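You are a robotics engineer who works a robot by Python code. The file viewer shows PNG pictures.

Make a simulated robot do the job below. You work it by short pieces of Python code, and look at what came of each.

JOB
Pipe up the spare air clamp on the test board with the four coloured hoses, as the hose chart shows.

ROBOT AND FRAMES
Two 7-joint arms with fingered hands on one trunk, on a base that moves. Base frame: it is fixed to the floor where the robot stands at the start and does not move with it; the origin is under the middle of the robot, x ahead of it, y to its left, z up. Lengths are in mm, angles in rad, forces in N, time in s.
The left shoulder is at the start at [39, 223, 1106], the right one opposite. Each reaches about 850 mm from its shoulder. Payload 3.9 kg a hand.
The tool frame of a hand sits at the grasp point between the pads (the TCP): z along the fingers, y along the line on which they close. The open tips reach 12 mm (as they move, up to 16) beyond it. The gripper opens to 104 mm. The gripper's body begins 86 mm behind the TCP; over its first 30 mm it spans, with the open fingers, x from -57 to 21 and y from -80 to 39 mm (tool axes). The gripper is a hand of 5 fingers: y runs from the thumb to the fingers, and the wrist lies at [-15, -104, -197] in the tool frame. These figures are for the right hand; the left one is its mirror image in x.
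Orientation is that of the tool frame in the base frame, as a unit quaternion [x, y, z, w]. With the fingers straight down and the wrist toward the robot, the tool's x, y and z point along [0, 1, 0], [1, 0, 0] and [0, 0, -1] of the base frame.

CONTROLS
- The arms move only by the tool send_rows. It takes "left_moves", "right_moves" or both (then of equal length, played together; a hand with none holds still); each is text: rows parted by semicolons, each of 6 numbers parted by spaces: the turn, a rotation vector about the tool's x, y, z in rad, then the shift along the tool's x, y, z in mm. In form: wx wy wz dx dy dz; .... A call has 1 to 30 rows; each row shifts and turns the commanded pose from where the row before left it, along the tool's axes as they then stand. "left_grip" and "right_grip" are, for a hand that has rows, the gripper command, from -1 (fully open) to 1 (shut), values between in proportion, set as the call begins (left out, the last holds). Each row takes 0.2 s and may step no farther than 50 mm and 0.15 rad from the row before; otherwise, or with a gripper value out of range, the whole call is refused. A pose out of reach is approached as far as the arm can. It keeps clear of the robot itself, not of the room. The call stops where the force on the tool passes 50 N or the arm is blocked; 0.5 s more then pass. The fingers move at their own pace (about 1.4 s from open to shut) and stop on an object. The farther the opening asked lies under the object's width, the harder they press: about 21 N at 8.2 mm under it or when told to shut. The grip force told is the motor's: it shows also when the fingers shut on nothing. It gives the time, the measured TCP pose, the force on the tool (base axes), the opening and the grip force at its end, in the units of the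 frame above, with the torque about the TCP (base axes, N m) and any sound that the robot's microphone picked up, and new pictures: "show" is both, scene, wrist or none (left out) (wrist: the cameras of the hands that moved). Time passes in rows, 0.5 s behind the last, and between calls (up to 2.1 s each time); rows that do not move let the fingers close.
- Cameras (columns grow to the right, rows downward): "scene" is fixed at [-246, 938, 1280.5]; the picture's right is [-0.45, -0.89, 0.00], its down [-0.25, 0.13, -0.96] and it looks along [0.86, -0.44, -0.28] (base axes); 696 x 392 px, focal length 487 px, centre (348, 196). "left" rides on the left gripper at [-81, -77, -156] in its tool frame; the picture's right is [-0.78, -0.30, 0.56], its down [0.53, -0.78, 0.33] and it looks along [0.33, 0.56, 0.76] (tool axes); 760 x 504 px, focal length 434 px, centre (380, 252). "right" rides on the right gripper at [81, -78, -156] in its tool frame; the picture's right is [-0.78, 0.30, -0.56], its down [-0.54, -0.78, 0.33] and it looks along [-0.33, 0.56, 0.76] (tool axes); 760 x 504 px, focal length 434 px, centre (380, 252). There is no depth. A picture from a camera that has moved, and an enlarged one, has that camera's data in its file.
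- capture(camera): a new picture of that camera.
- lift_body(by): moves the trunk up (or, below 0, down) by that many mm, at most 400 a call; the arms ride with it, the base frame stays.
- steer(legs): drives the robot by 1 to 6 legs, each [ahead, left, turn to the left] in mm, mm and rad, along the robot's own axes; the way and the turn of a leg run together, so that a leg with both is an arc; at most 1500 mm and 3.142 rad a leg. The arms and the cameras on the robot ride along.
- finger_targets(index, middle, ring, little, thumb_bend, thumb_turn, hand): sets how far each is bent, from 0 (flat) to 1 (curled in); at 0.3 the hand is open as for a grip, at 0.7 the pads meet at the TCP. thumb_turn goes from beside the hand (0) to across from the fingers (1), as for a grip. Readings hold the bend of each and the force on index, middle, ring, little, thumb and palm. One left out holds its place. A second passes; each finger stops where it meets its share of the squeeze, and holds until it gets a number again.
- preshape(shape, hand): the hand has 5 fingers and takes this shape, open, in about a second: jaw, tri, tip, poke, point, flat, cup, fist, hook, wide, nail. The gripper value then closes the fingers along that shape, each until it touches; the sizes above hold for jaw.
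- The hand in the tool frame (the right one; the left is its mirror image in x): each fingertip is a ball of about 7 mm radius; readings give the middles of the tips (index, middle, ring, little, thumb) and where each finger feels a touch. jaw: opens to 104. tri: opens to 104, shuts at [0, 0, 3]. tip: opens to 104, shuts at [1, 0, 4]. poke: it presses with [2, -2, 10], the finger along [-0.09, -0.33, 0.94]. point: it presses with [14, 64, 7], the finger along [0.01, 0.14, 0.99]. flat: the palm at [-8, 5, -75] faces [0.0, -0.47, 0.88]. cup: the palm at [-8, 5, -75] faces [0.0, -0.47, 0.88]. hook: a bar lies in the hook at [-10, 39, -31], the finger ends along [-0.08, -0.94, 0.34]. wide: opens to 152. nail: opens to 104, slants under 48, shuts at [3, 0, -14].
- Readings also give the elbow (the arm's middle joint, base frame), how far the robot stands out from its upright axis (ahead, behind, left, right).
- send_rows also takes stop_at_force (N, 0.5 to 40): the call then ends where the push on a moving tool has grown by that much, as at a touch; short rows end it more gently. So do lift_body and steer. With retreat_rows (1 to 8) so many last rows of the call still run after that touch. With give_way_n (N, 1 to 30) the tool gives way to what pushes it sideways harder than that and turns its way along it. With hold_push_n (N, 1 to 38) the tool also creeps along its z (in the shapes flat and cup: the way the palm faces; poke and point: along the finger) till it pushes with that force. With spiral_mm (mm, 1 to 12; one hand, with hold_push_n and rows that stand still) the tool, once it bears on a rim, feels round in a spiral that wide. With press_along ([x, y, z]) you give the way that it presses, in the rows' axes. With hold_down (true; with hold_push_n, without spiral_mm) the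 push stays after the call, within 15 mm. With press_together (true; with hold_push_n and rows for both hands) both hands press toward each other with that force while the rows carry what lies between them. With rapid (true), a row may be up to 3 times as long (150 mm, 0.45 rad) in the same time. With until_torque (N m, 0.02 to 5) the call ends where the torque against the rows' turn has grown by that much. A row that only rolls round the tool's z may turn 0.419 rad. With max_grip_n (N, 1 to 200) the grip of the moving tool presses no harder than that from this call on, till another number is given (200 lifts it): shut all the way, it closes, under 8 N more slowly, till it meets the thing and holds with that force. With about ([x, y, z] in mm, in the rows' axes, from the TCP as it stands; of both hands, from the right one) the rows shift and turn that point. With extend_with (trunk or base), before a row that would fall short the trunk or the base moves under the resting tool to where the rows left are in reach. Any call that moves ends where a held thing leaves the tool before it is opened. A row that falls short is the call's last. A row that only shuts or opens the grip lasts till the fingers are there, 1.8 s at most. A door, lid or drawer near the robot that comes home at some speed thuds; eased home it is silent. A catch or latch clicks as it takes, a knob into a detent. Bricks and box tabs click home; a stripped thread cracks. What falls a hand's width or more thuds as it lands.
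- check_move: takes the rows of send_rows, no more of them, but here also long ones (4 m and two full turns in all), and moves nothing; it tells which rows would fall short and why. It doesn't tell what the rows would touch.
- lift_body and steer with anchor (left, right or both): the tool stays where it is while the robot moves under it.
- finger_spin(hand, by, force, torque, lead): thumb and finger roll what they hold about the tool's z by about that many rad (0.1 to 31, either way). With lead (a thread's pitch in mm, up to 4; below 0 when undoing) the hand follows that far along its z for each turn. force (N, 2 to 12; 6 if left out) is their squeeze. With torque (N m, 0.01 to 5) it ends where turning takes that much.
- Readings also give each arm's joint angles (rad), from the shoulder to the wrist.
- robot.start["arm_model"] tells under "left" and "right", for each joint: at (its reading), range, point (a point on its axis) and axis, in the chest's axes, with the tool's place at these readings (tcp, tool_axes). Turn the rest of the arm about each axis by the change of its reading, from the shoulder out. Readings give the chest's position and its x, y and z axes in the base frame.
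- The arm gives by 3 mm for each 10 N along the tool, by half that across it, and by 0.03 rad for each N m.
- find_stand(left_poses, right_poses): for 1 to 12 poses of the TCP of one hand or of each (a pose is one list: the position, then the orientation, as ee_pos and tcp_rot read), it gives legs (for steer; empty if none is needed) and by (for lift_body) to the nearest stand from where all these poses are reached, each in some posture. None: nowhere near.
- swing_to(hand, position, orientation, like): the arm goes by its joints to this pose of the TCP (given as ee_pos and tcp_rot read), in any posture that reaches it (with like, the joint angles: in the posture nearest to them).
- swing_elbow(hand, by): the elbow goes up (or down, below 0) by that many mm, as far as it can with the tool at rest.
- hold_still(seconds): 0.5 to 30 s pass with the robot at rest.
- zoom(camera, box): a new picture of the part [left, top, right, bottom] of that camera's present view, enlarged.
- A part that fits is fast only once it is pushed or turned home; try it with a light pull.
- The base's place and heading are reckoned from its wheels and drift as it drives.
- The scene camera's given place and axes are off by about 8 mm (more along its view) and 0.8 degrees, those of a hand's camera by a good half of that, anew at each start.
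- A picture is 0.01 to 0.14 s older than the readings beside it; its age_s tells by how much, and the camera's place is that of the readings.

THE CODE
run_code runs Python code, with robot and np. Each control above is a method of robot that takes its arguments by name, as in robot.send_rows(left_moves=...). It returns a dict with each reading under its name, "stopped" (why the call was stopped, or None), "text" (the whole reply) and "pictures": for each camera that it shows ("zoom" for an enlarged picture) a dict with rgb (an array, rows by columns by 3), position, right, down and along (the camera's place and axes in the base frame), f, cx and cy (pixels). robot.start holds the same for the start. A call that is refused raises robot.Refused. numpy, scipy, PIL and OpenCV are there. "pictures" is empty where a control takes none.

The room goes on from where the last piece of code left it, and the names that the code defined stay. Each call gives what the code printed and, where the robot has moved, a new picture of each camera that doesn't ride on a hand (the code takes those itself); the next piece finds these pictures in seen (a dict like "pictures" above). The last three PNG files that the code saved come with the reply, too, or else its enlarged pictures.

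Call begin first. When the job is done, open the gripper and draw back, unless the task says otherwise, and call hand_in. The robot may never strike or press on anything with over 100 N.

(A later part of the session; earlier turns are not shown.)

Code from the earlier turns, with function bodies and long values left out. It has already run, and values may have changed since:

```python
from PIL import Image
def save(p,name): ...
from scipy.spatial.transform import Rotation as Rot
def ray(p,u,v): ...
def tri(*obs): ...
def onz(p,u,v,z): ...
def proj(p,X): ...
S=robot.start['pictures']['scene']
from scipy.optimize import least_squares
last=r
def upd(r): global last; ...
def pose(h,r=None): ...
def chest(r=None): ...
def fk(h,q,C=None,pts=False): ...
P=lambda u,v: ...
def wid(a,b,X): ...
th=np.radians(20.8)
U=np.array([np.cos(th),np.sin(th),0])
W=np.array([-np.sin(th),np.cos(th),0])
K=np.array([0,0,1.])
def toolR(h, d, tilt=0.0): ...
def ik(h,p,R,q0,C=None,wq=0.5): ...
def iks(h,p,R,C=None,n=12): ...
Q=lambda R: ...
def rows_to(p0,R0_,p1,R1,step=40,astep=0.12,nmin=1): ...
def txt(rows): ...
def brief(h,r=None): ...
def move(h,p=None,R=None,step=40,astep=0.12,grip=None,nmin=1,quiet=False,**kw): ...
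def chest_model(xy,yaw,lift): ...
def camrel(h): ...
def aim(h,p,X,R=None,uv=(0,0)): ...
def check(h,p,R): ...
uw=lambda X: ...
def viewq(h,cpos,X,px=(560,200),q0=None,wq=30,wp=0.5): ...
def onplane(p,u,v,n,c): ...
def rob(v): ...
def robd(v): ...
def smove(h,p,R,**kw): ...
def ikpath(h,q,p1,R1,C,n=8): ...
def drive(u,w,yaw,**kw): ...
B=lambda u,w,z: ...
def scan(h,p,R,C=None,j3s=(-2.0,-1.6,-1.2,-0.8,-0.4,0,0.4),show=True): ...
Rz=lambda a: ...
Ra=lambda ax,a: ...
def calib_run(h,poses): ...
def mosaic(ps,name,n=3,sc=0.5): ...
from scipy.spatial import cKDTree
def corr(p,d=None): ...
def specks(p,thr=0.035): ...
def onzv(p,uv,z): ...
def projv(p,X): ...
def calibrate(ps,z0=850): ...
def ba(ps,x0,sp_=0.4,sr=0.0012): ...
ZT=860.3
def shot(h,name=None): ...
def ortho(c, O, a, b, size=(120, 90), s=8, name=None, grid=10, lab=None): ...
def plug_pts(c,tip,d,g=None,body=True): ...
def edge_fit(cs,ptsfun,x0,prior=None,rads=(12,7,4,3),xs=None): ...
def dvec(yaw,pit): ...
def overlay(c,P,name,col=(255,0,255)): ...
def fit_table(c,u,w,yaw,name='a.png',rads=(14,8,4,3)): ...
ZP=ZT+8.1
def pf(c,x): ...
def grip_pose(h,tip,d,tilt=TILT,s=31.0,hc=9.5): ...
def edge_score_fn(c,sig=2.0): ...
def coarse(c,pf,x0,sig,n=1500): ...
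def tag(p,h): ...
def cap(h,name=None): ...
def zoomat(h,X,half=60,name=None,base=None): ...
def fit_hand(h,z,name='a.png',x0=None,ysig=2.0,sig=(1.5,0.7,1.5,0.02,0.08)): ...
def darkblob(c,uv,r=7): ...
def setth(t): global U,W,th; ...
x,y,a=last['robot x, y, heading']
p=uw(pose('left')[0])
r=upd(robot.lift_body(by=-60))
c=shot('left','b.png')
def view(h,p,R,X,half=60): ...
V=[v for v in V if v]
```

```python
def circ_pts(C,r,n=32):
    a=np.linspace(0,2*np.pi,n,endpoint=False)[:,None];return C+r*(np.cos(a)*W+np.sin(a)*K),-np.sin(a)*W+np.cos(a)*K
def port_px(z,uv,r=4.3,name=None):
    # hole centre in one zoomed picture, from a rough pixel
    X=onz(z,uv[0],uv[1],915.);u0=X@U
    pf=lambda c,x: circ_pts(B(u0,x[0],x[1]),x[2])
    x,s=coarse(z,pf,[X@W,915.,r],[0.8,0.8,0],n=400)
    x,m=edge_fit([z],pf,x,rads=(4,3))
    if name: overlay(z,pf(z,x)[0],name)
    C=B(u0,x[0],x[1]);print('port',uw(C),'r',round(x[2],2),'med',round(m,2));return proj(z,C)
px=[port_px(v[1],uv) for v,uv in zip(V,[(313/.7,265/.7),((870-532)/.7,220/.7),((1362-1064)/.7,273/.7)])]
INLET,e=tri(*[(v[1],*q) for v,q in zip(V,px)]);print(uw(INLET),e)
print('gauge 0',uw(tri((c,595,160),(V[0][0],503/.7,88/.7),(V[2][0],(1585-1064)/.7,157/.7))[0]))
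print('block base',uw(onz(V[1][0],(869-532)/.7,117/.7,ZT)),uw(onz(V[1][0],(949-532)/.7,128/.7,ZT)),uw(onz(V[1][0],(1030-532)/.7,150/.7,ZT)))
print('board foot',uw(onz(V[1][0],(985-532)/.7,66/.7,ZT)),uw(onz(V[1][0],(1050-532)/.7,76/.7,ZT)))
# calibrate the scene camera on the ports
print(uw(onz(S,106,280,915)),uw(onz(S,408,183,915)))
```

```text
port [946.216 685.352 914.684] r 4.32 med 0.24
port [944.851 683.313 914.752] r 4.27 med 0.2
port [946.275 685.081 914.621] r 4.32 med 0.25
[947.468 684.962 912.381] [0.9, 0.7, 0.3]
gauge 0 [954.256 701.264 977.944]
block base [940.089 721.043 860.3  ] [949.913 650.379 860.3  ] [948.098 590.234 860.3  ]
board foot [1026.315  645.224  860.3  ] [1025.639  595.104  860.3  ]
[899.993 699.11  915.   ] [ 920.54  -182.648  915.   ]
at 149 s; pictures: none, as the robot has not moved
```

```python
def nudge(c,e):
    o=dict(c);Rn=Rot.from_rotvec(e[3:]).as_matrix();o['position']=c['tp']+Rn@(c['position']-c['tp'])+e[:3]
    for k in ('right','down','along'):o[k]=Rn@c[k]
    o['tp']=c['tp']+e[:3];o['tR']=Rn@c['tR'];return o
def refine(cs,sp_=0.7,sr=0.0016,thr=0.03):
    sp=[specks(c,thr) for c in cs]
    for i,c in enumerate(cs):
        X=onzv(c,sp[i],ZT);sp[i]=sp[i][np.linalg.norm(X-c['position'],axis=1)<550]
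    n=len(cs);x=np.zeros(6*n);cams=lambda x:[nudge(c,x[6*i:6*i+6]) for i,c in enumerate(cs)]
    for rad,tol in ((7,1.5),(1.2,1.2)):
        Xs=[onzv(c,s,ZT)[:,:2] for c,s in zip(cams(x),sp)];M=[]
        for i in range(n):
            for j in range(i):
                D=Xs[i][:,None]-Xs[j][None];a,b=np.nonzero(np.linalg.norm(D,axis=2)<rad)
                if len(a)<3: continue
                d=D[a,b];nn=(np.linalg.norm(d[:,None]-d[None],axis=2)<tol);k=nn.sum(1).argmax()
                if nn[k].sum()>=3: M.append((i,j,a[nn[k]],b[nn[k]]))
        if not M: print('no matches');return np.zeros((n,6))
        def f(x):
            C=cams(x);e=x.reshape(n,6)
            r=np.concatenate([(projv(C[i],onzv(C[j],sp[j][b],ZT))-sp[i][a]).ravel() for i,j,a,b in M])/0.2
            return np.r_[np.sign(r)*np.sqrt(np.log1p(r*r)),(e[:,:3]/sp_).ravel(),(e[:,3:]/sr).ravel()]
        def f0(x):
            C=cams(x);e=x.reshape(n,6)
            return np.r_[np.concatenate([(projv(C[i],onzv(C[j],sp[j][b],ZT))-sp[i][a]).ravel() for i,j,a,b in M])/0.6,(e[:,:3]/sp_).ravel(),(e[:,3:]/sr).ravel()]
        xs=np.tile([1,1,1,.003,.003,.003],n)
        x=least_squares(f0,x,x_scale=xs,loss='soft_l1').x;s=least_squares(f,x,x_scale=xs);x=s.x
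    print('matches',[(i,j,len(a)) for i,j,a,b in M],'med',round(0.2*np.median(abs(s.fun[:-6*n])),2));return x.reshape(n,6)
E=refine([v[0] for v in V]+[c]);print(E*[1,1,1,1e3,1e3,1e3])
Zs=[nudge(v[1],e) for v,e in zip(V,E)]
INLET,e=tri(*[(z,*q) for z,q in zip(Zs,px)]);print(uw(INLET),e,[uw(onz(z,*q,915)) for z,q in zip(Zs,px)])
ims=[ortho(nudge(V[i][0],E[i]),B(947.5,685,905),-W,K,size=(90,110),s=5,lab=-1) for i in range(3)]
Image.fromarray(np.hstack([np.array(i) for i in ims])).save('a.png')
```

```text
matches [(1, 0, 20), (2, 0, 32), (2, 1, 17), (3, 0, 28), (3, 1, 17), (3, 2, 26)] med 0.09
[[ 0.096 -0.266 -0.198  0.059  1.217  1.237]
 [-0.591  1.288  0.888  3.001 -2.001 -1.022]
 [ 0.216 -0.27  -0.512  1.383  1.431  0.577]
 [ 0.278 -0.752  0.048  1.119  2.522 -0.435]]
[945.812 685.044 914.931] [0.1, 0.0, 0.0] [array([945.825, 685.069, 915.   ]), array([945.72 , 684.992, 915.   ]), array([945.739, 685.044, 915.   ])]
at 149 s; pictures: a.png
```

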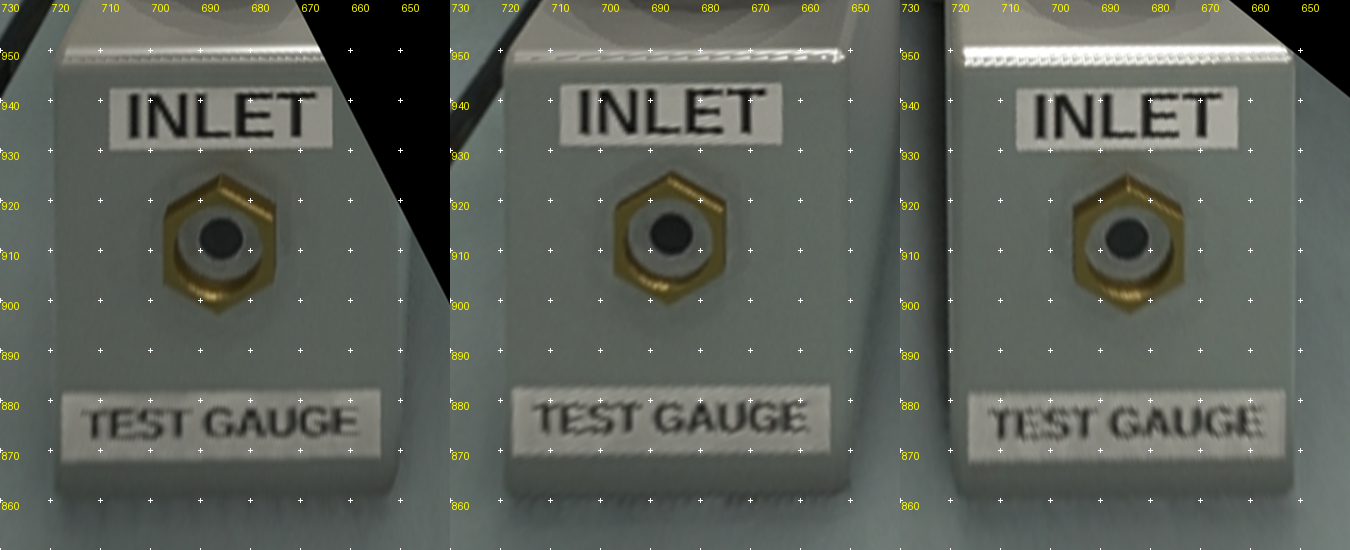

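```python
MAP=[nudge(v[0],e) for v,e in zip(V,E)]+[nudge(c,E[3])]
def make_map(cs):
    X=np.vstack([onzv(c,specks(c,0.03),ZT) for c in cs]);keep=[];T=cKDTree(X[:,:2]);used=np.zeros(len(X),bool)
    for i in range(len(X)):
        if used[i]:continue
        k=T.query_ball_point(X[i,:2],0.8);used[k]=True;keep.append(X[k].mean(0))
    return np.array(keep)
MP=make_map(MAP)
def register(c,MP,rad=7,sp_=1.0,sr=0.002):
    s=specks(c,0.03);e=np.zeros(6)
    for rad,tol in ((rad,1.5),(1.2,1.2)):
        X=onzv(nudge(c,e),s,ZT);D=X[:,None,:2]-MP[None,:,:2];a,b=np.nonzero((np.linalg.norm(D,axis=2)<rad)&(np.linalg.norm(X-c['position'],axis=1)<550)[:,None])
        if len(a)<4: print('register failed');return np.zeros(6)
        d=D[a,b];nn=(np.linalg.norm(d[:,None]-d[None],axis=2)<tol);k=nn.sum(1).argmax();a,b=a[nn[k]],b[nn[k]]
        f=lambda e: np.r_[(projv(nudge(c,e),MP[b])-s[a]).ravel()/0.25,e[:3]/sp_,e[3:]/sr]
        r=least_squares(f,e,x_scale=[1,1,1,.003,.003,.003],loss='soft_l1');e=r.x
    print('reg',len(a),(e*[1,1,1,1e3,1e3,1e3]).round(1),'med',round(.25*np.median(abs(r.fun[:-6])),2));return e
R=toolR('left',U,0.02)
smove('left',INLET-U*25-R@np.array([-32,-1.8,4.5]),R,step=10,astep=0.05);upd(robot.hold_still(seconds=1))
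c=shot('left','b.png');e=register(c,MP);z=nudge(zoomat('left',pose('left')[0]+U*15,70,None,c),e)
tH,dH,xH=fit_hand('left',z,x0=np.array([-1,-1,5,0,0.]));print(last['left_touch'])
print('tip',uw(z['tp']+z['tR']@tH),'dir',uw(z['tR']@dH))
s=shot('scene');sz=zoomat('scene',pose('left')[0]+K*60,70,'c.png',s)
```

```text
left t 153.2 pos [606.5, 944.9, 919.3] F [-1.1, -0.1, -0.4] w 8.3 g 21.1 ff [12.5, 8.2, 0.0, 0.0, 20.4, 0.0] q [0.929, 1.18, -0.784, 1.114, 0.66, -1.798, 1.862] stop: None
reg 17 [ 0.8 -0.9  0.1  1.   0.2  0.9] med 0.12
in hand [-3.935  0.506  7.134 -0.056 -0.212] scores [np.float64(0.64), np.float64(0.64), np.float64(0.64)] med 0.05 tip [-34.192  -1.183   0.602]
[[-7.3, 6.0, 4.3], [8.0, 6.2, 3.5], None, None, [-2.2, -8.9, 3.0]]
tip [922.09  684.883 919.243] dir [ 0.972 -0.061  0.228]
at 155 s; pictures: scene, b.png, a.png, c.png
```

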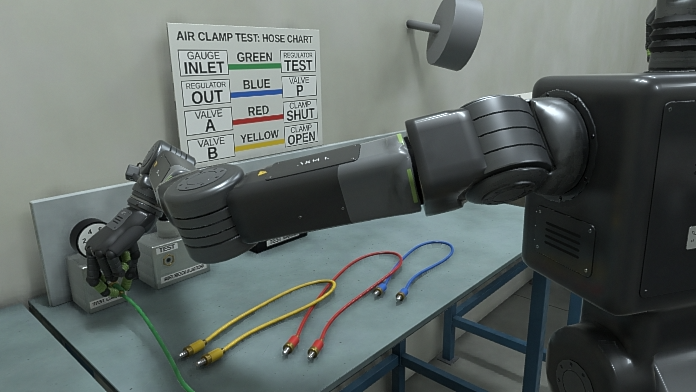

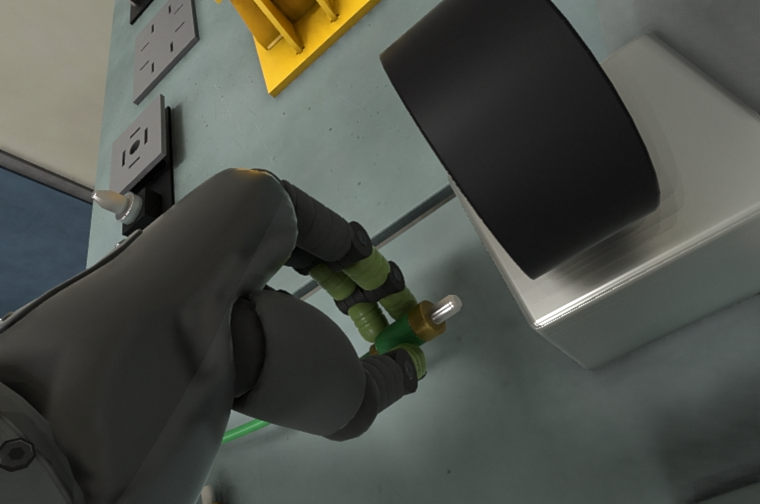

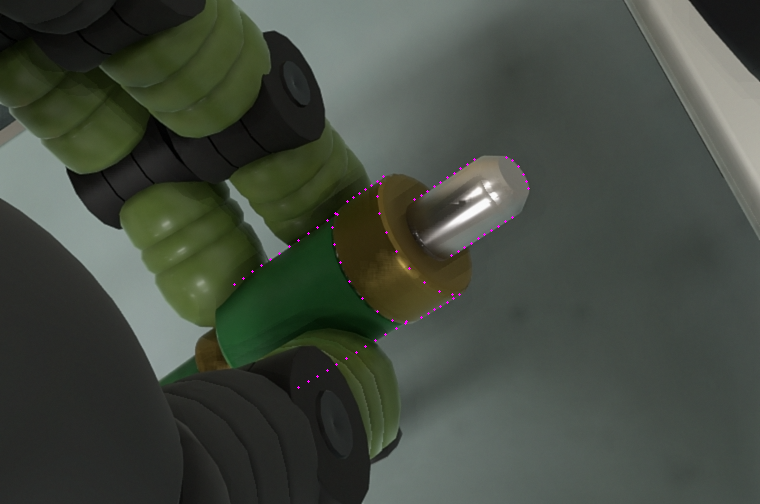

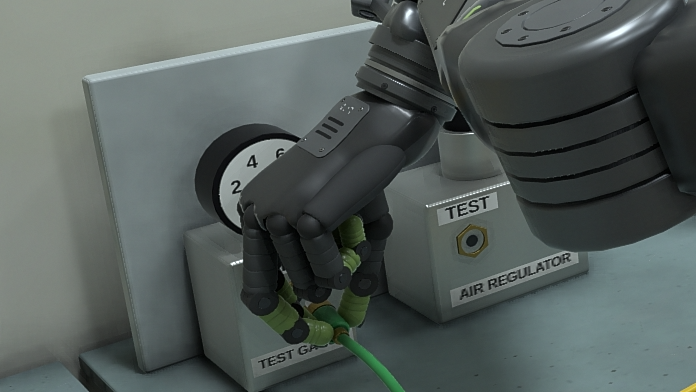

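```python
upd(robot.hold_still(seconds=2));c2=shot('left');print(last['left_touch'],last['left_fingertips'],last['left_finger forces'])
ims=[MAP[3],MAP[0],MAP[1],MAP[2],c,c2]
ims=[np.array(Image.fromarray(i['rgb'][270:400,330:480]).resize((450,390),Image.BICUBIC)) for i in ims]
Image.fromarray(np.vstack([np.hstack(ims[:3]),np.hstack(ims[3:])])).save('a.png')
```

```text
[[-7.2, 5.0, 4.2], [8.3, 6.4, 4.1], None, None, [-0.6, -8.3, 3.4]] [[-8.1, 10.2, 4.0], [9.0, 9.7, 2.8], [24.8, -4.1, -67.1], [37.3, -6.4, -70.9], [-1.1, -13.2, 1.9]] [8.0, 7.6, 0.1, 0.1, 13.8, 0.1]
at 157 s; pictures: scene, a.png
```

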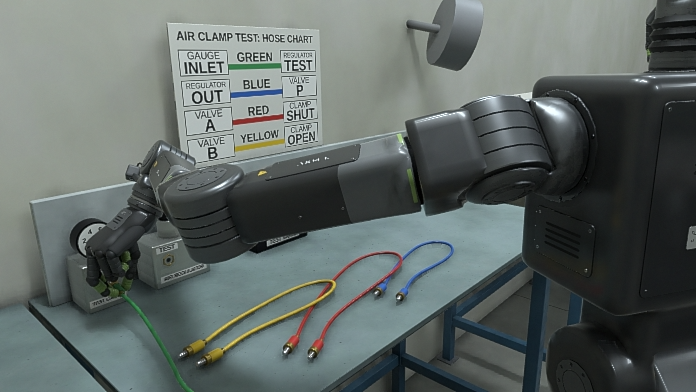

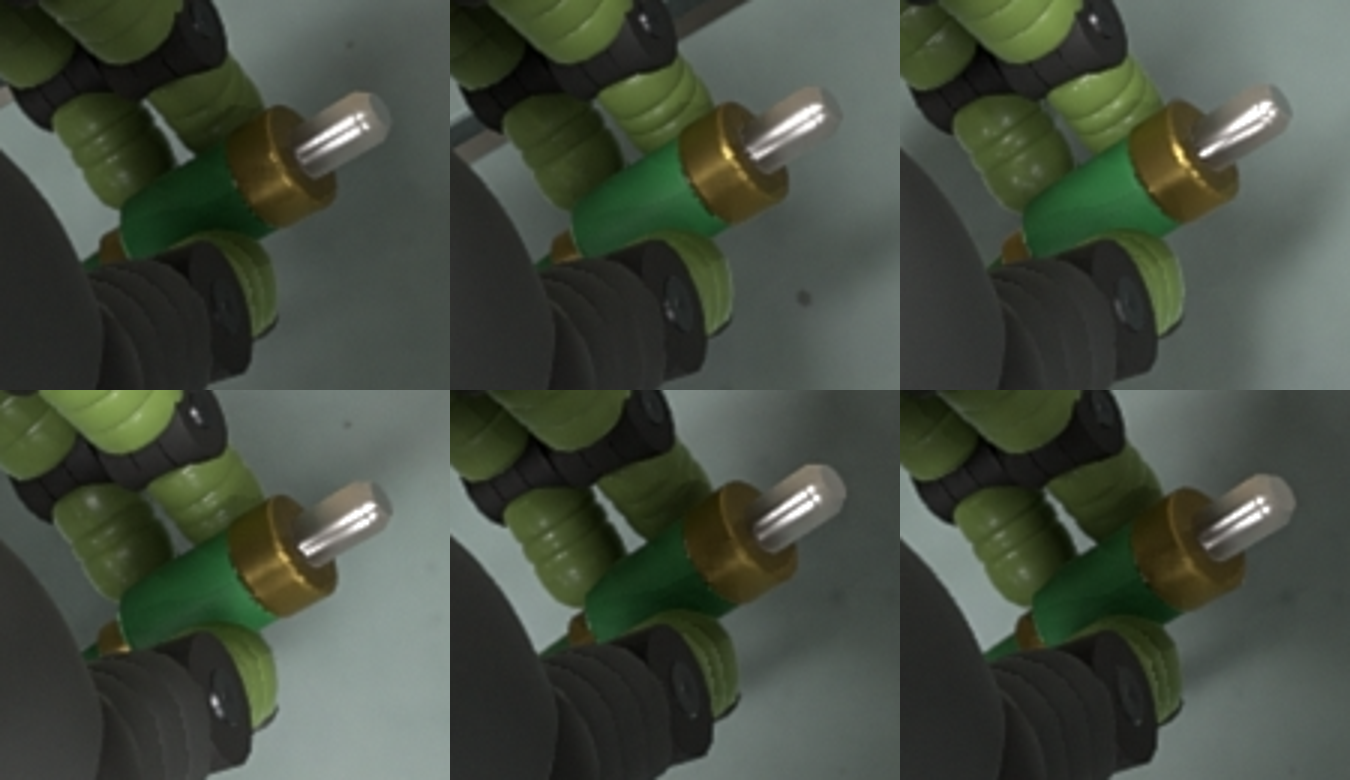

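```python
R=toolR('left',U,0.14)
move('left',B(880,700,915),R,step=8,astep=0.04)
move('left',B(885,702,884),R,step=6)
move('left',B(885,702,868),R,step=0.8,stop_at_force=3);print(last['left_touch'])
r=upd(robot.send_rows(left_moves='0 0 0 0 0 0;0 0 0 0 0 0;0 0 0 0 0 0',left_grip=1,max_grip_n=4));brief('left')
move('left',B(885,702,868),R,step=0.5,stop_at_force=8);print(last['left_touch'])
c=shot('left');z=zoomat('left',pose('left')[0]+U*15,70,None,c)
tH,dH,xH=fit_hand('left',z,x0=np.array([-3,-1,5,0,0.05]))
```

```text
left t 157.9 pos [593.1, 955.7, 913.9] F [-0.6, 0.4, -1.4] w 8.4 g 14.8 ff [7.9, 7.5, 0.0, 0.0, 13.9, 0.1] q [0.777, 1.3, -0.745, 1.272, 0.74, -1.691, 2.023] stop: None
left t 159.6 pos [596.3, 958.7, 885.1] F [-0.9, -0.1, 0.6] w 8.5 g 18.4 ff [9.5, 6.4, 0.0, 0.0, 15.8, 0.1] q [0.744, 1.262, -0.756, 1.218, 0.716, -1.63, 2.04] stop: None
left t 163.6 pos [596.8, 959.2, 875.3] F [-0.7, 0.2, 0.7] w 6.2 g 19.3 ff [9.8, 10.2, 0.0, 0.0, 17.6, 0.0] q [0.73, 1.25, -0.757, 1.201, 0.71, -1.609, 2.046] stop: stopped in row 17 (left hand): the force on the tool changed by as much as was asked; the commanded pose now lies on the row's line, as far along as the tool got
[[-7.0, 4.7, 3.7], [8.1, 5.4, 4.6], None, None, [0.3, -8.6, 2.7]]
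left t 164.8 pos [597.0, 958.7, 874.8] F [-1.4, 0.7, 1.2] w 3.1 g 4.3 ff [3.6, 4.2, 0.0, 0.1, 5.8, 0.0] q [0.73, 1.25, -0.757, 1.201, 0.71, -1.609, 2.046] stop: None
left t 167.9 pos [597.8, 957.9, 871.9] F [-0.8, 0.4, 9.3] w 3.8 g 4.5 ff [3.5, 5.2, 0.0, 0.0, 7.3, 0.0] q [0.737, 1.236, -0.759, 1.178, 0.702, -1.611, 2.032] stop: None
[[-7.7, 3.2, 5.6], [6.6, 5.4, 4.0], None, None, [0.6, -10.6, 3.8]]
in hand [ 4.124  1.718 12.175  0.039  0.362] scores [np.float64(0.19), np.float64(0.24), np.float64(0.29)] med 0.0 tip [-24.847   2.848  23.148]
at 169 s; pictures: scene, a.png
```

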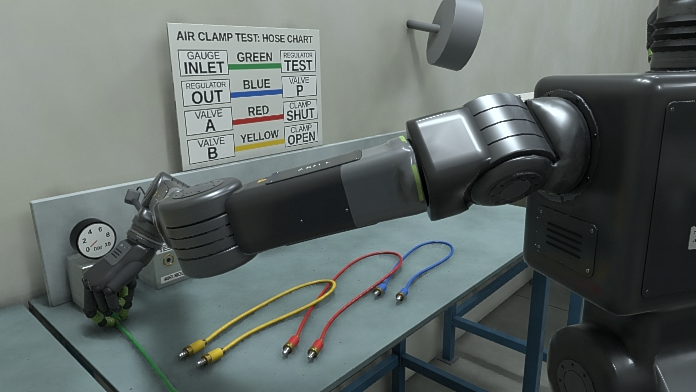

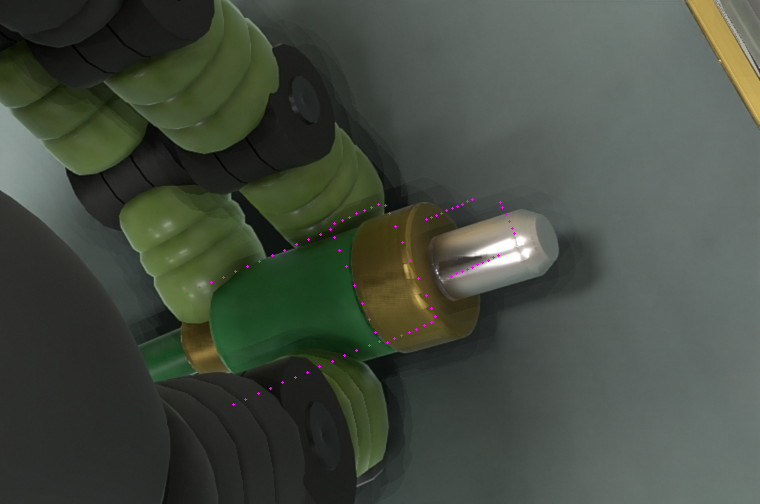

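```python
def fit_table_px(z,tip_uv,rear_uv,name='a.png',zp=None):
    zp=zp or ZP
    t=onz(z,*tip_uv,zp);b=onz(z,*rear_uv,zp);d=t-b;yaw=np.arctan2(d@W,d@U)
    pf=lambda c,x: plug_pts(c,B(x[0],x[1],zp+x[3]),dvec(x[2],x[4]))
    x,s=coarse(z,pf,[t@U,t@W,yaw,0,0.01],[1,1,0.05,0,0],n=600)
    x,m=edge_fit([z],pf,x,prior=lambda x:[x[3]/0.1,(x[4]-0.01)/0.01],rads=(6,4,3),xs=[1,1,.03,1,.03])
    if name:overlay(z,pf(z,x)[0],name)
    print('plug',x,'score',round(s,2),'med',round(m,2));return B(x[0],x[1],zp),dvec(x[2],0)
e=register(c,MP);z=nudge(z,e)
t,d=fit_table_px(z,(545,243),(215,325));print('tool',z['tR'].T@(t-z['tp']),z['tR'].T@d)
r=upd(robot.hold_still(seconds=1));print(r['left_mean force'],r['left_bend'],r['left_fingertips'],r['left_touch'])
```

```text
reg 33 [-1.  -0.6 -0.3  2.4  0.8 -4.4] med 0.36
plug [917.39  694.551  -0.178   0.051   0.014] score 0.65 med 0.27
tool [-33.053  -7.779   8.558] [-0.976 -0.175  0.129]
[-1.12, 0.3, 8.68] [0.67, 0.7, 1.0, 1.0, 0.67, 1.0] [[-8.0, 7.2, 4.6], [9.0, 6.9, 3.2], [24.2, -6.0, -62.8], [36.0, -7.3, -68.8], [0.6, -15.0, 4.6]] [[-7.8, 2.9, 4.9], [7.0, 4.9, 4.0], None, None, [0.0, -11.0, 4.2]]
at 170 s; pictures: scene, a.png
```

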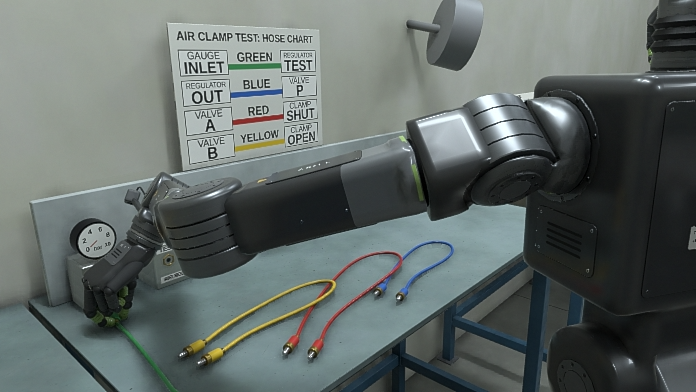

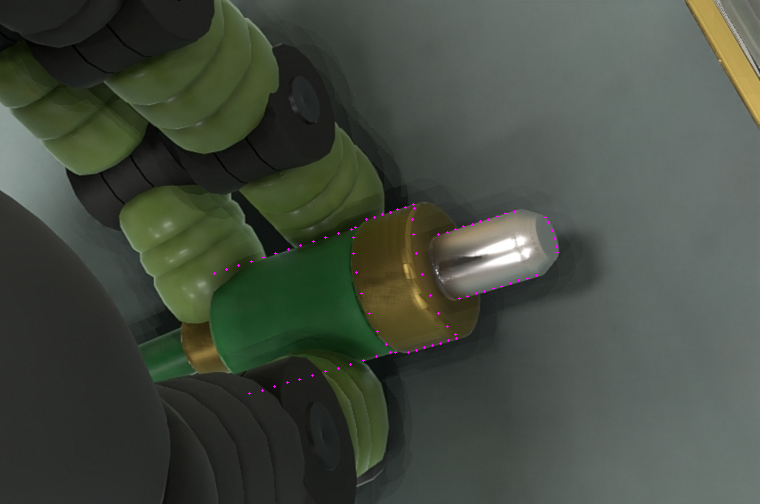

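```python
p0=pose('left')[0];R=pose('left')[1]
move('left',np.r_[p0[:2],873.8],R,step=1)
move('left',pose('left')[0]+U*24,R,step=3)
r=upd(robot.finger_targets(middle=0.62,hand='left'));brief('left');print(r['left_bend'],r['left_touch'],r['left_fingertips'])
c=shot('left');z=zoomat('left',pose('left')[0]+U*15,70,'a.png',c)
move('left',pose('left')[0]+U*9,R,step=0.5,stop_at_force=3);print(uw(pose('left')[0]),last['left_touch'])
c=shot('left');z=zoomat('left',pose('left')[0]+U*15,70,'b.png',c)
```

```text
left t 173.4 pos [597.5, 957.6, 871.8] F [-1.7, 1.4, 5.7] w 3.2 g 4.4 ff [4.0, 4.2, 0.0, 0.0, 6.2, 0.0] q [0.737, 1.237, -0.759, 1.182, 0.703, -1.613, 2.033] stop: None
left t 175.5 pos [620.9, 965.5, 871.6] F [-2.6, -0.5, 6.2] w 3.1 g 3.7 ff [3.0, 6.9, 0.1, 0.0, 7.6, 0.0] q [0.826, 1.155, -0.764, 1.031, 0.639, -1.587, 1.95] stop: None
left t 176.9 pos [621.4, 966.1, 872.4] F [-0.2, 1.8, 5.6] w 11.4 g 5.9 ff [2.9, 0.0, 0.0, 0.0, 9.2, 0.1] q [0.827, 1.154, -0.763, 1.028, 0.641, -1.583, 1.948] stop: None
[0.67, 0.67, 1.0, 1.0, 0.67, 1.0] [[-8.1, 1.8, 5.8], None, None, None, [4.8, -15.5, 8.4]] [[-9.1, 7.0, 4.9], [8.1, 12.3, 2.6], [24.2, -6.0, -62.8], [36.0, -7.3, -68.8], [2.2, -17.3, 4.2]]
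left t 179.5 pos [622.1, 967.9, 873.9] F [-1.4, -0.1, 4.7] w 11.8 g 4.4 ff [2.1, 0.0, 0.1, 0.0, 7.1, 0.0] q [0.838, 1.147, -0.763, 1.011, 0.632, -1.581, 1.936] stop: stopped in row 9 (left hand): the force on the tool changed by as much as was asked; the commanded pose now lies on the row's line, as far along as the tool got
[911.381 702.299 873.9  ] [[-6.5, 1.5, 5.6], None, None, None, [5.9, -18.0, 9.6]]
at 180 s; pictures: scene, a.png, b.png
```

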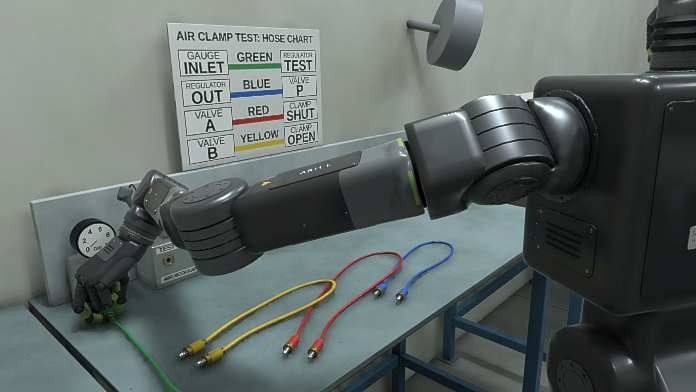

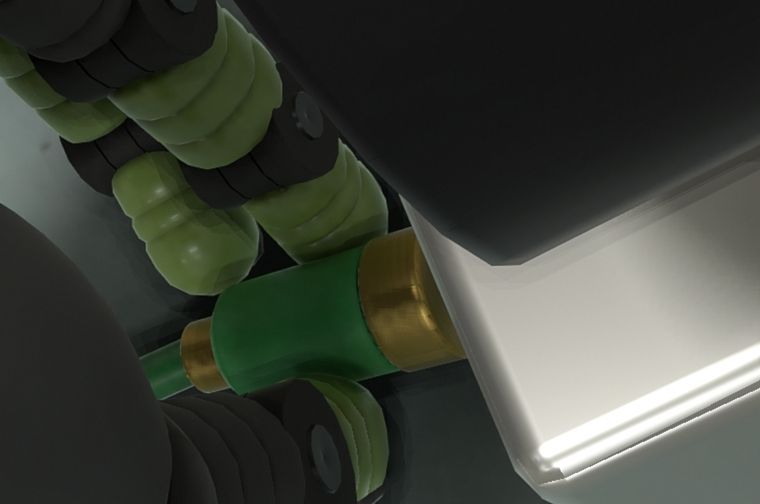

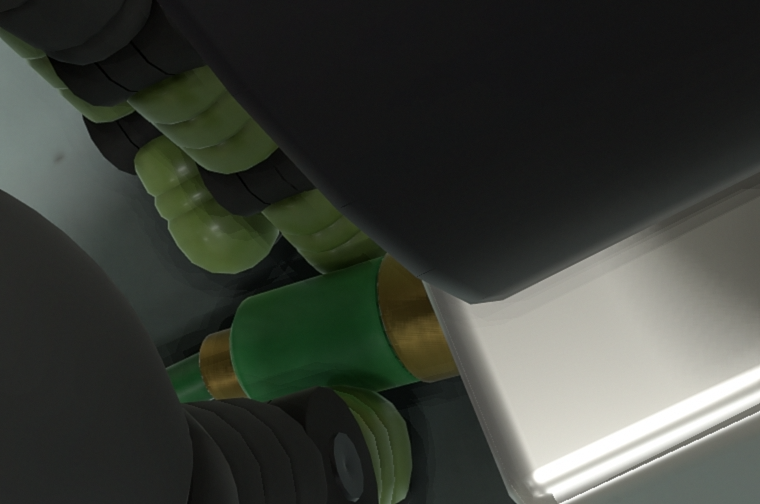

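```python
def rel(h,d=(0,0,0),rv=(0,0,0),n=1,about=None,quiet=False,grip=None,**kw):
    # shift d and turn rv (both in base axes) from the commanded pose
    R=pose(h)[1];d=np.array(d,float);rv=np.array(rv,float)
    p1=d.copy();Rn=Rot.from_rotvec(rv).as_matrix()
    if about is not None: p1=p1+R@about-Rn@R@about
    rows=rows_to(np.zeros(3),R,p1,Rn@R,1e9,1e9,n);a={h+'_moves':txt(rows)}
    if grip is not None:a[h+'_grip']=grip
    r=upd(robot.send_rows(**a,**kw))
    if not quiet or r['stopped']: print(h,'t',r['time'],'pos',uw(pose(h)[0]).round(1),'F',uw(np.array(r[h+'_force'])).round(1),'w',r[h+'_gripper_width'],'ff',r[h+'_finger forces'][:5],r['stopped'] or '')
    return r
rel('left',K*3,n=3);print(last['left_touch'])
rel('left',-U*14,n=5);print(last['left_touch'])
c=shot('left');z=zoomat('left',pose('left')[0]+U*15,70,'a.png',c)
```

```text
left t 181.3 pos [911. 702. 874.] F [-1.9  1.2  3.5] w 11.7 ff [2.6, 0.0, 0.0, 0.1, 5.7] 
[[-7.0, 0.4, 5.4], None, None, None, [5.8, -15.8, 7.8]]
left t 182.8 pos [897.8 700.3 874.2] F [0.9 1.  2.5] w 11.9 ff [2.5, 0.0, 0.0, 0.1, 5.4] 
[[-8.3, 0.7, 4.8], None, None, None, [3.2, -16.6, 9.0]]
at 183 s; pictures: scene, a.png
```

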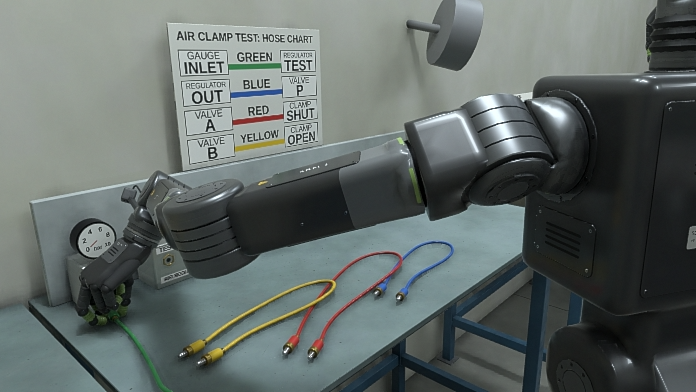

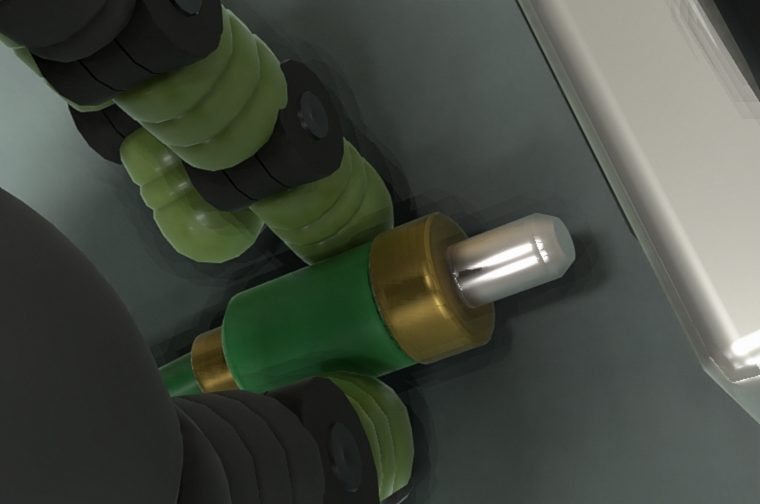

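```python
e=register(c,MP);z=nudge(z,e)
t,d=fit_table_px(z,(562,248),(228,345),name=None);print('tool',z['tR'].T@(t-z['tp']),z['tR'].T@d,uw(z['tp']),last['left_fingertips'])
rel('left',K*0.8,rv=K*0.1-W*0.05,n=4)
gap=947.3-t@U;print('gap',gap)
rel('left',U*(gap-3),n=6)
for i in range(4):
    rel('left',U*2.2,n=4);print(last['left_touch'])
    if abs(np.array(last['left_force'])@U)>12:break
rel('left',-U*16,n=5);print(last['left_touch'])
c=shot('left');z=zoomat('left',pose('left')[0]+U*15,70,'a.png',c)
```

```text
reg 31 [-0.9 -1.3  0.2  3.4  0.8 -2.5] med 0.23
plug [930.692 693.594  -0.117   0.031   0.02 ] score 0.72 med 0.21
tool [-33.581  -7.772   8.915] [-0.984 -0.118  0.134] [896.205 701.32  872.704] [[-9.5, 6.0, 4.8], [7.5, 15.3, 2.9], [24.2, -6.0, -62.8], [36.0, -7.3, -68.8], [0.2, -18.5, 5.1]]
left t 184.9 pos [897.8 701.3 873.1] F [-0.3  0.1  1.1] w 12.1 ff [2.0, 0.0, 0.0, 0.0, 2.9] 
gap 16.607598751438445
left t 186.7 pos [911.7 702.4 874.6] F [-0.7  0.7  0.2] w 12.2 ff [1.8, 0.0, 0.1, 0.0, 2.5] 
left t 187.9 pos [912.5 701.8 872.9] F [-1.1 -0.6 -0.2] w 12.2 ff [1.9, 0.1, 0.0, 0.0, 2.7] 
[[-8.0, 2.0, 4.8], None, None, None, [2.3, -14.3, 5.8]]
left t 188.9 pos [914.7 701.5 873.7] F [-2.   1.2 -0.2] w 12.1 ff [1.8, 0.0, 0.1, 0.0, 2.7] 
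[[-7.5, 0.7, 4.2], None, None, None, [2.7, -13.4, 6.3]]
left t 190.0 pos [916.4 701.  873.9] F [-2.2 -0.3  0.8] w 12.2 ff [2.2, 0.0, 0.1, 0.1, 2.5] 
[[-9.0, 0.6, 3.7], None, None, None, [1.8, -14.0, 4.7]]
left t 191.3 pos [919.7 700.  874. ] F [-1.2  0.8  0.7] w 12.2 ff [1.8, 0.1, 0.1, 0.0, 2.5] 
[[-8.7, 1.0, 5.0], None, None, None, [0.9, -13.7, 6.7]]
left t 193.0 pos [908.5 700.8 873.3] F [-0.9  0.3  1. ] w 12.2 ff [1.7, 0.0, 0.0, 0.1, 2.9] stopped in row 5 (left hand): the held thing left the tool; the commanded pose is now the measured one
[[-8.0, 0.4, 4.4], None, None, None, [2.8, -16.5, 8.3]]
at 193 s; pictures: scene, a.png
```

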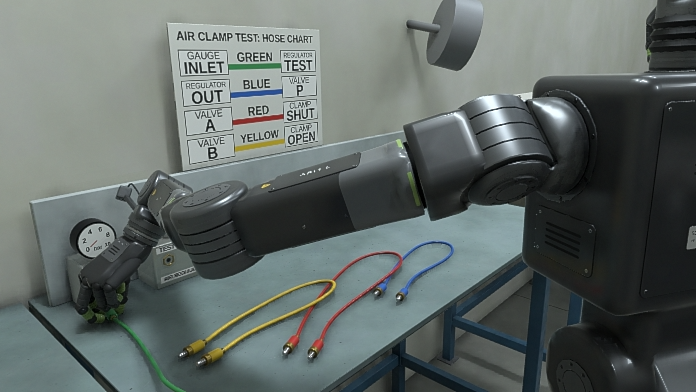

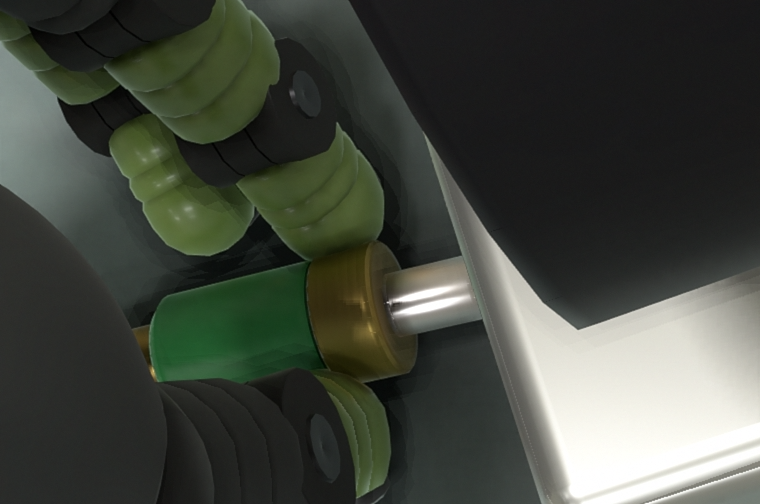

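```python
Z0='0 0 0 0 0 0'
def still(h,n=3,**kw):
    g=kw.pop('grip',None);a={h+'_moves':';'.join([Z0]*n)}
    if g is not None:a[h+'_grip']=g
    r=upd(robot.send_rows(**a,**kw));print(h,'t',r['time'],'pos',uw(pose(h)[0]).round(1),'Fm',uw(np.array(r.get(h+'_mean force',r[h+'_force']))).round(1),'w',r[h+'_gripper_width'],'ff',r[h+'_finger forces'][:5],r.get(h+'_touch'),r['stopped'] or '');return r
still('left',5,grip=1,max_grip_n=6)
rel('left',-U*14,n=4)
rel('left',-K*1.5,n=3)
still('left',5,grip=1,max_grip_n=200);print(last['left_fingertips'])
rel('left',K*20,n=5)
c=shot('left');z=zoomat('left',pose('left')[0]+U*15,70,None,c)
tH,dH,xH=fit_hand('left',z,x0=np.array([2,-2,5,0,0.1]),sig=(2,1.5,2,.04,.08));print(last['left_touch'])
```

```text
left t 195.0 pos [908.8 700.5 873.2] Fm [-0.5  0.3  0.9] w 7.4 ff [5.7, 2.0, 0.0, 0.1, 7.6] [[-8.3, 4.0, 4.3], [10.6, 7.9, 3.5], None, None, [-0.8, -8.7, 5.3]] 
left t 196.3 pos [894.  701.2 873.7] F [-0.2 -0.3  0.6] w 7.4 ff [5.3, 2.0, 0.1, 0.1, 7.4] 
left t 197.1 pos [894.  700.7 873.5] F [-1.1  0.5  1.7] w 7.4 ff [5.7, 2.6, 0.0, 0.0, 7.3] 
left t 198.2 pos [894.1 700.6 873.5] Fm [-0.4  0.4  3.1] w 5.2 ff [11.3, 8.5, 0.0, 0.0, 20.3] [[-10.3, 3.8, 5.6], [8.5, 7.9, 3.6], None, None, [0.8, -9.8, 4.5]] 
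[[-11.5, 7.0, 3.8], [8.8, 12.5, 3.7], [24.7, -3.2, -66.3], [36.2, -4.1, -70.6], [1.6, -13.8, 3.3]]
left t 199.8 pos [895.2 700.3 889.3] F [-0.1  0.5  0.4] w 0.2 ff [0.1, 0.0, 0.1, 0.0, 0.0] stopped in row 5 (left hand): the held thing left the tool; the commanded pose is now the measured one
in hand [ 9.658 -3.53   4.499  0.064  0.15 ] scores [np.float64(0.11), np.float64(0.11), np.float64(0.11)] med 0.0 tip [-20.931  -1.557   9.132]
Traceback (most recent call last):
  File "code51", line 13, in <module>
    tH,dH,xH=fit_hand('left',z,x0=np.array([2,-2,5,0,0.1]),sig=(2,1.5,2,.04,.08));print(last['left_touch'])
                                                                                        ~~~~^^^^^^^^^^^^^^
KeyError: 'left_touch'
at 200 s; pictures: scene, a.png
```

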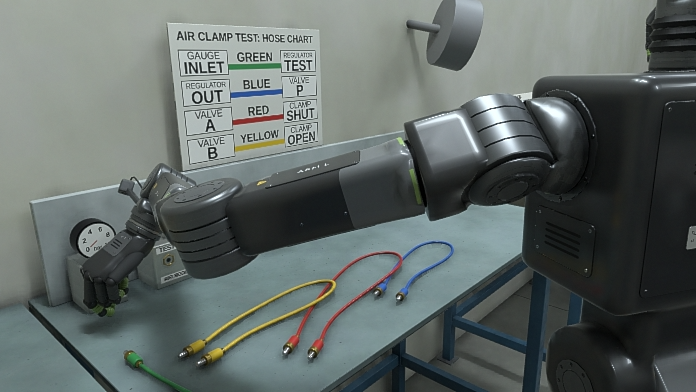

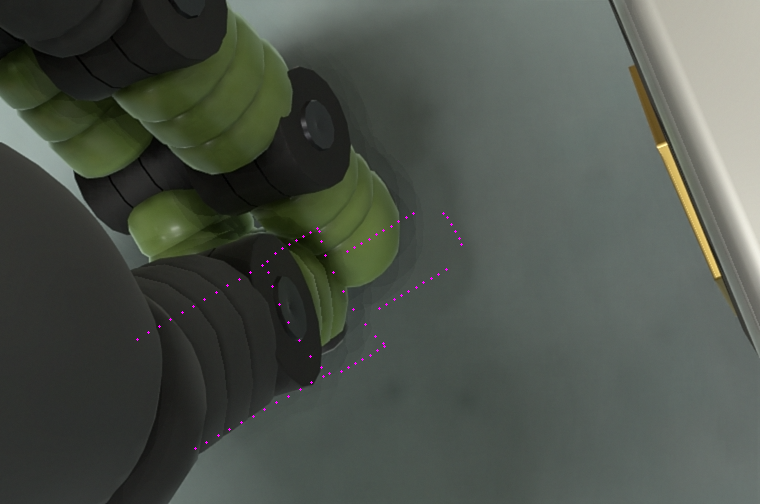

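```python
s=shot('scene','a.png');print(last['text'])
```

```text
time: 199.8
left_ee_pos: [607.5, 960.6, 889.3]
left_tcp_rot: [-0.219, 0.971, 0.021, 0.091]
left_force: [-0.3, 0.4, 0.4]
left_wrist_torque: [0.02, 0.0, -0.01]
left_gripper_width: 0.2
left_grip_force: 11.6
left_shape: tri
left_bend: [0.69, 0.7, 0.95, 0.96, 0.7, 1.0]
left_finger forces: [0.1, 0.0, 0.1, 0.0, 0.0, 0.0]
left_fingertips: [[-9.0, 3.9, 4.8], [8.8, 6.4, 3.3], [24.8, -6.9, -55.4], [36.4, -8.5, -61.6], [0.0, -5.1, 2.8]]
left_joint angles: [0.764, 1.206, -0.709, 1.157, 0.651, -1.672, 2.093]
left_elbow: [302.5, 833.5, 1103.4]
right_ee_pos: [344.3, -44.1, 1269.8]
right_tcp_rot: [0.898, 0.44, -0.001, -0.002]
right_force: [0.5, 0.1, 0.1]
right_wrist_torque: [0.01, 0.0, 0.02]
right_gripper_width: 15.4
right_grip_force: 0.1
right_shape: tip
right_bend: [0.64, 0.93, 0.95, 0.96, 0.64, 1.0]
right_finger forces: [0.0, 0.0, 0.0, 0.0, 0.1, 0.0]
right_fingertips: [[-0.2, 14.4, 3.7], [-8.9, -3.6, -47.0], [-25.0, -7.4, -54.5], [-36.0, -7.9, -61.8], [0.3, -16.3, 2.7]]
right_joint angles: [2.464, 1.178, -1.504, 2.056, -1.504, 2.011, -1.909]
right_elbow: [90.3, -186.9, 1295.3]
left joints allow a turn about the tool's z of: [1.571, -0.698]
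trunk travel left (down, up): [-303.0, 88.0]
robot x, y, heading: [84.8, 343.1, -0.202]
stands out: [459.0, 366.0, 742.0, 585.0]
chest position: [64.7, 348.1, 1187.9]
chest axes: [[0.98, -0.197, -0.0297], [0.1971, 0.9804, -0.0009], [0.0293, -0.005, 0.9996]]
stopped in row 5 (left hand): the held thing left the tool; the commanded pose is now the measured one
at 202 s; pictures: a.png
```

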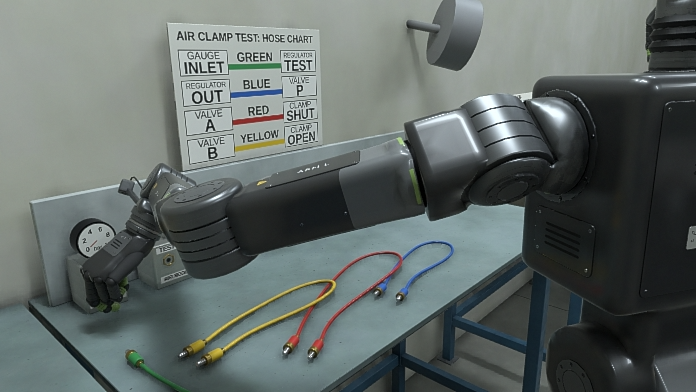

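```python
z=robot.zoom(camera='scene',box=[90,310,236,392]);save(z['pictures']['zoom'],'a.png')
print(uw(onz(S,127,353,868)),uw(onz(S,190,391,863)),uw(onz(S,181,357,868)))
move('left',B(760,715,925),toolR('left',U,0.2),step=25,grip=0.42)
c=shot('left','b.png')
z=robot.zoom(camera='scene',box=[90,310,236,392]);save(z['pictures']['zoom'],'c.png')
```

```text
[736.573 739.211 868.   ] [600.816 716.383 863.   ] [670.827 690.567 868.   ]
left t 207.0 pos [474.3, 931.0, 923.7] F [-0.4, -0.3, 0.1] w 13.3 g 0.1 ff [0.1, 0.0, 0.1, 0.0, 0.0, 0.1] q [0.408, 1.829, -0.843, 1.866, 1.068, -1.407, 2.498] stop: None
at 208 s; pictures: scene, a.png, b.png, c.png
```

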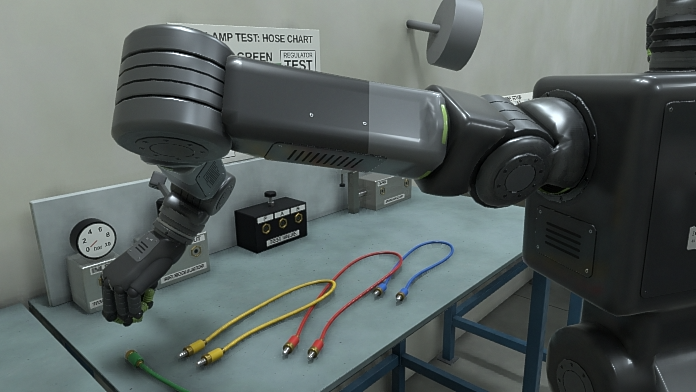

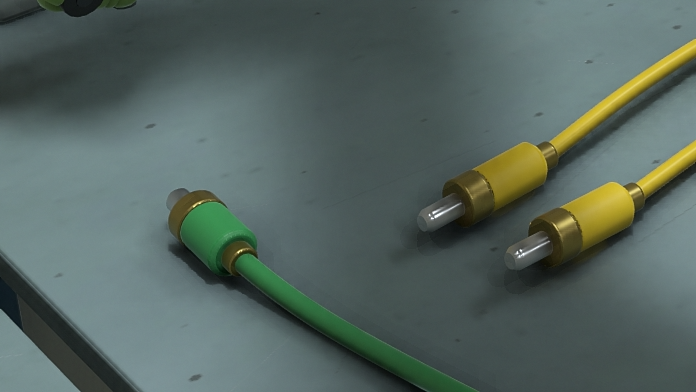

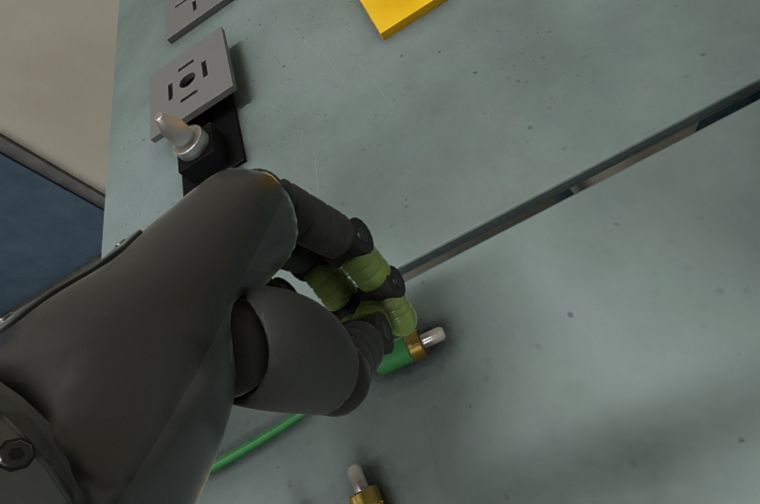

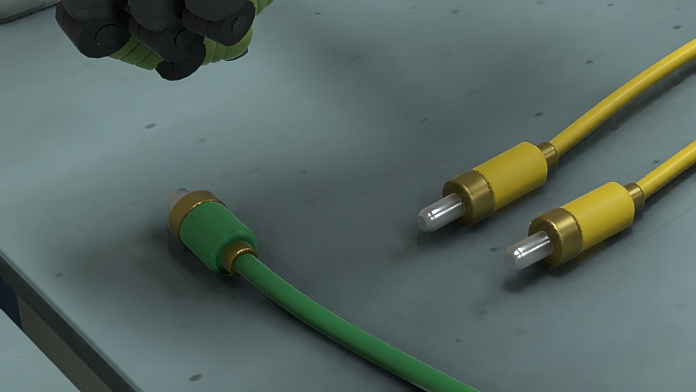

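```python
move('left',B(780,715,950),toolR('left',U,0.0),step=25,grip=0.0)
r=upd(robot.preshape(shape='nail',hand='left'));print(r['left_fingertips'],r['left_bend'],r['left_gripper_width'])
ims=[]
for g in (0.05,0.3,0.5,0.7,0.85):
    r=upd(robot.send_rows(left_moves=';'.join([Z0]*3),left_grip=g,max_grip_n=6));print(g,r['left_fingertips'][0],r['left_fingertips'][1],r['left_fingertips'][4],r['left_bend'],r['left_gripper_width'])
    if g in (0.05,0.5,0.7):
        ims.append(zoomat('scene',pose('left')[0]+K*25,45)['rgb'][:, 100:600]);ims.append(zoomat('left',pose('left')[0],90)['rgb'][56:448,130:630])
Image.fromarray(np.vstack([np.hstack(ims[0::2]),np.hstack(ims[1::2])])).save('a.png')
```

```text
left t 210.8 pos [494.2, 933.9, 950.2] F [-0.8, -0.8, 0.8] w 17.3 g 0.1 ff [0.0, 0.1, 0.1, 0.0, 0.0, 0.0] q [0.428, 1.642, -0.588, 1.642, 1.082, -1.742, 2.149] stop: None
[[-0.5, 55.0, 3.7], [9.4, -3.2, -44.6], [24.8, -6.9, -55.4], [36.6, -7.9, -61.2], [-0.2, -59.3, 2.2]] [0.32, 0.91, 0.95, 0.96, 0.33, 0.98] 95.2
0.05 [-0.5, 29.4, -11.9] [9.0, -4.5, -47.5] [-1.4, -30.9, -12.4] [0.6, 0.94, 0.96, 0.97, 0.38, 1.0] 50.4
0.3 [-1.3, 25.3, -14.4] [9.3, -4.3, -47.4] [-1.1, -26.0, -14.5] [0.67, 0.93, 0.95, 0.96, 0.46, 1.0] 36.6
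0.5 [-1.8, 19.9, -14.2] [9.3, -4.3, -47.4] [-1.8, -20.6, -15.0] [0.71, 0.93, 0.95, 0.96, 0.5, 1.0] 26.6
0.7 [-2.6, 14.6, -13.3] [9.3, -4.3, -47.4] [-2.2, -15.9, -14.4] [0.73, 0.93, 0.95, 0.96, 0.5, 1.0] 16.1
0.85 [-3.4, 12.2, -13.3] [9.3, -4.3, -47.4] [-3.2, -10.6, -14.3] [0.74, 0.93, 0.95, 0.96, 0.5, 1.0] 8.7
at 220 s; pictures: scene, a.png
```

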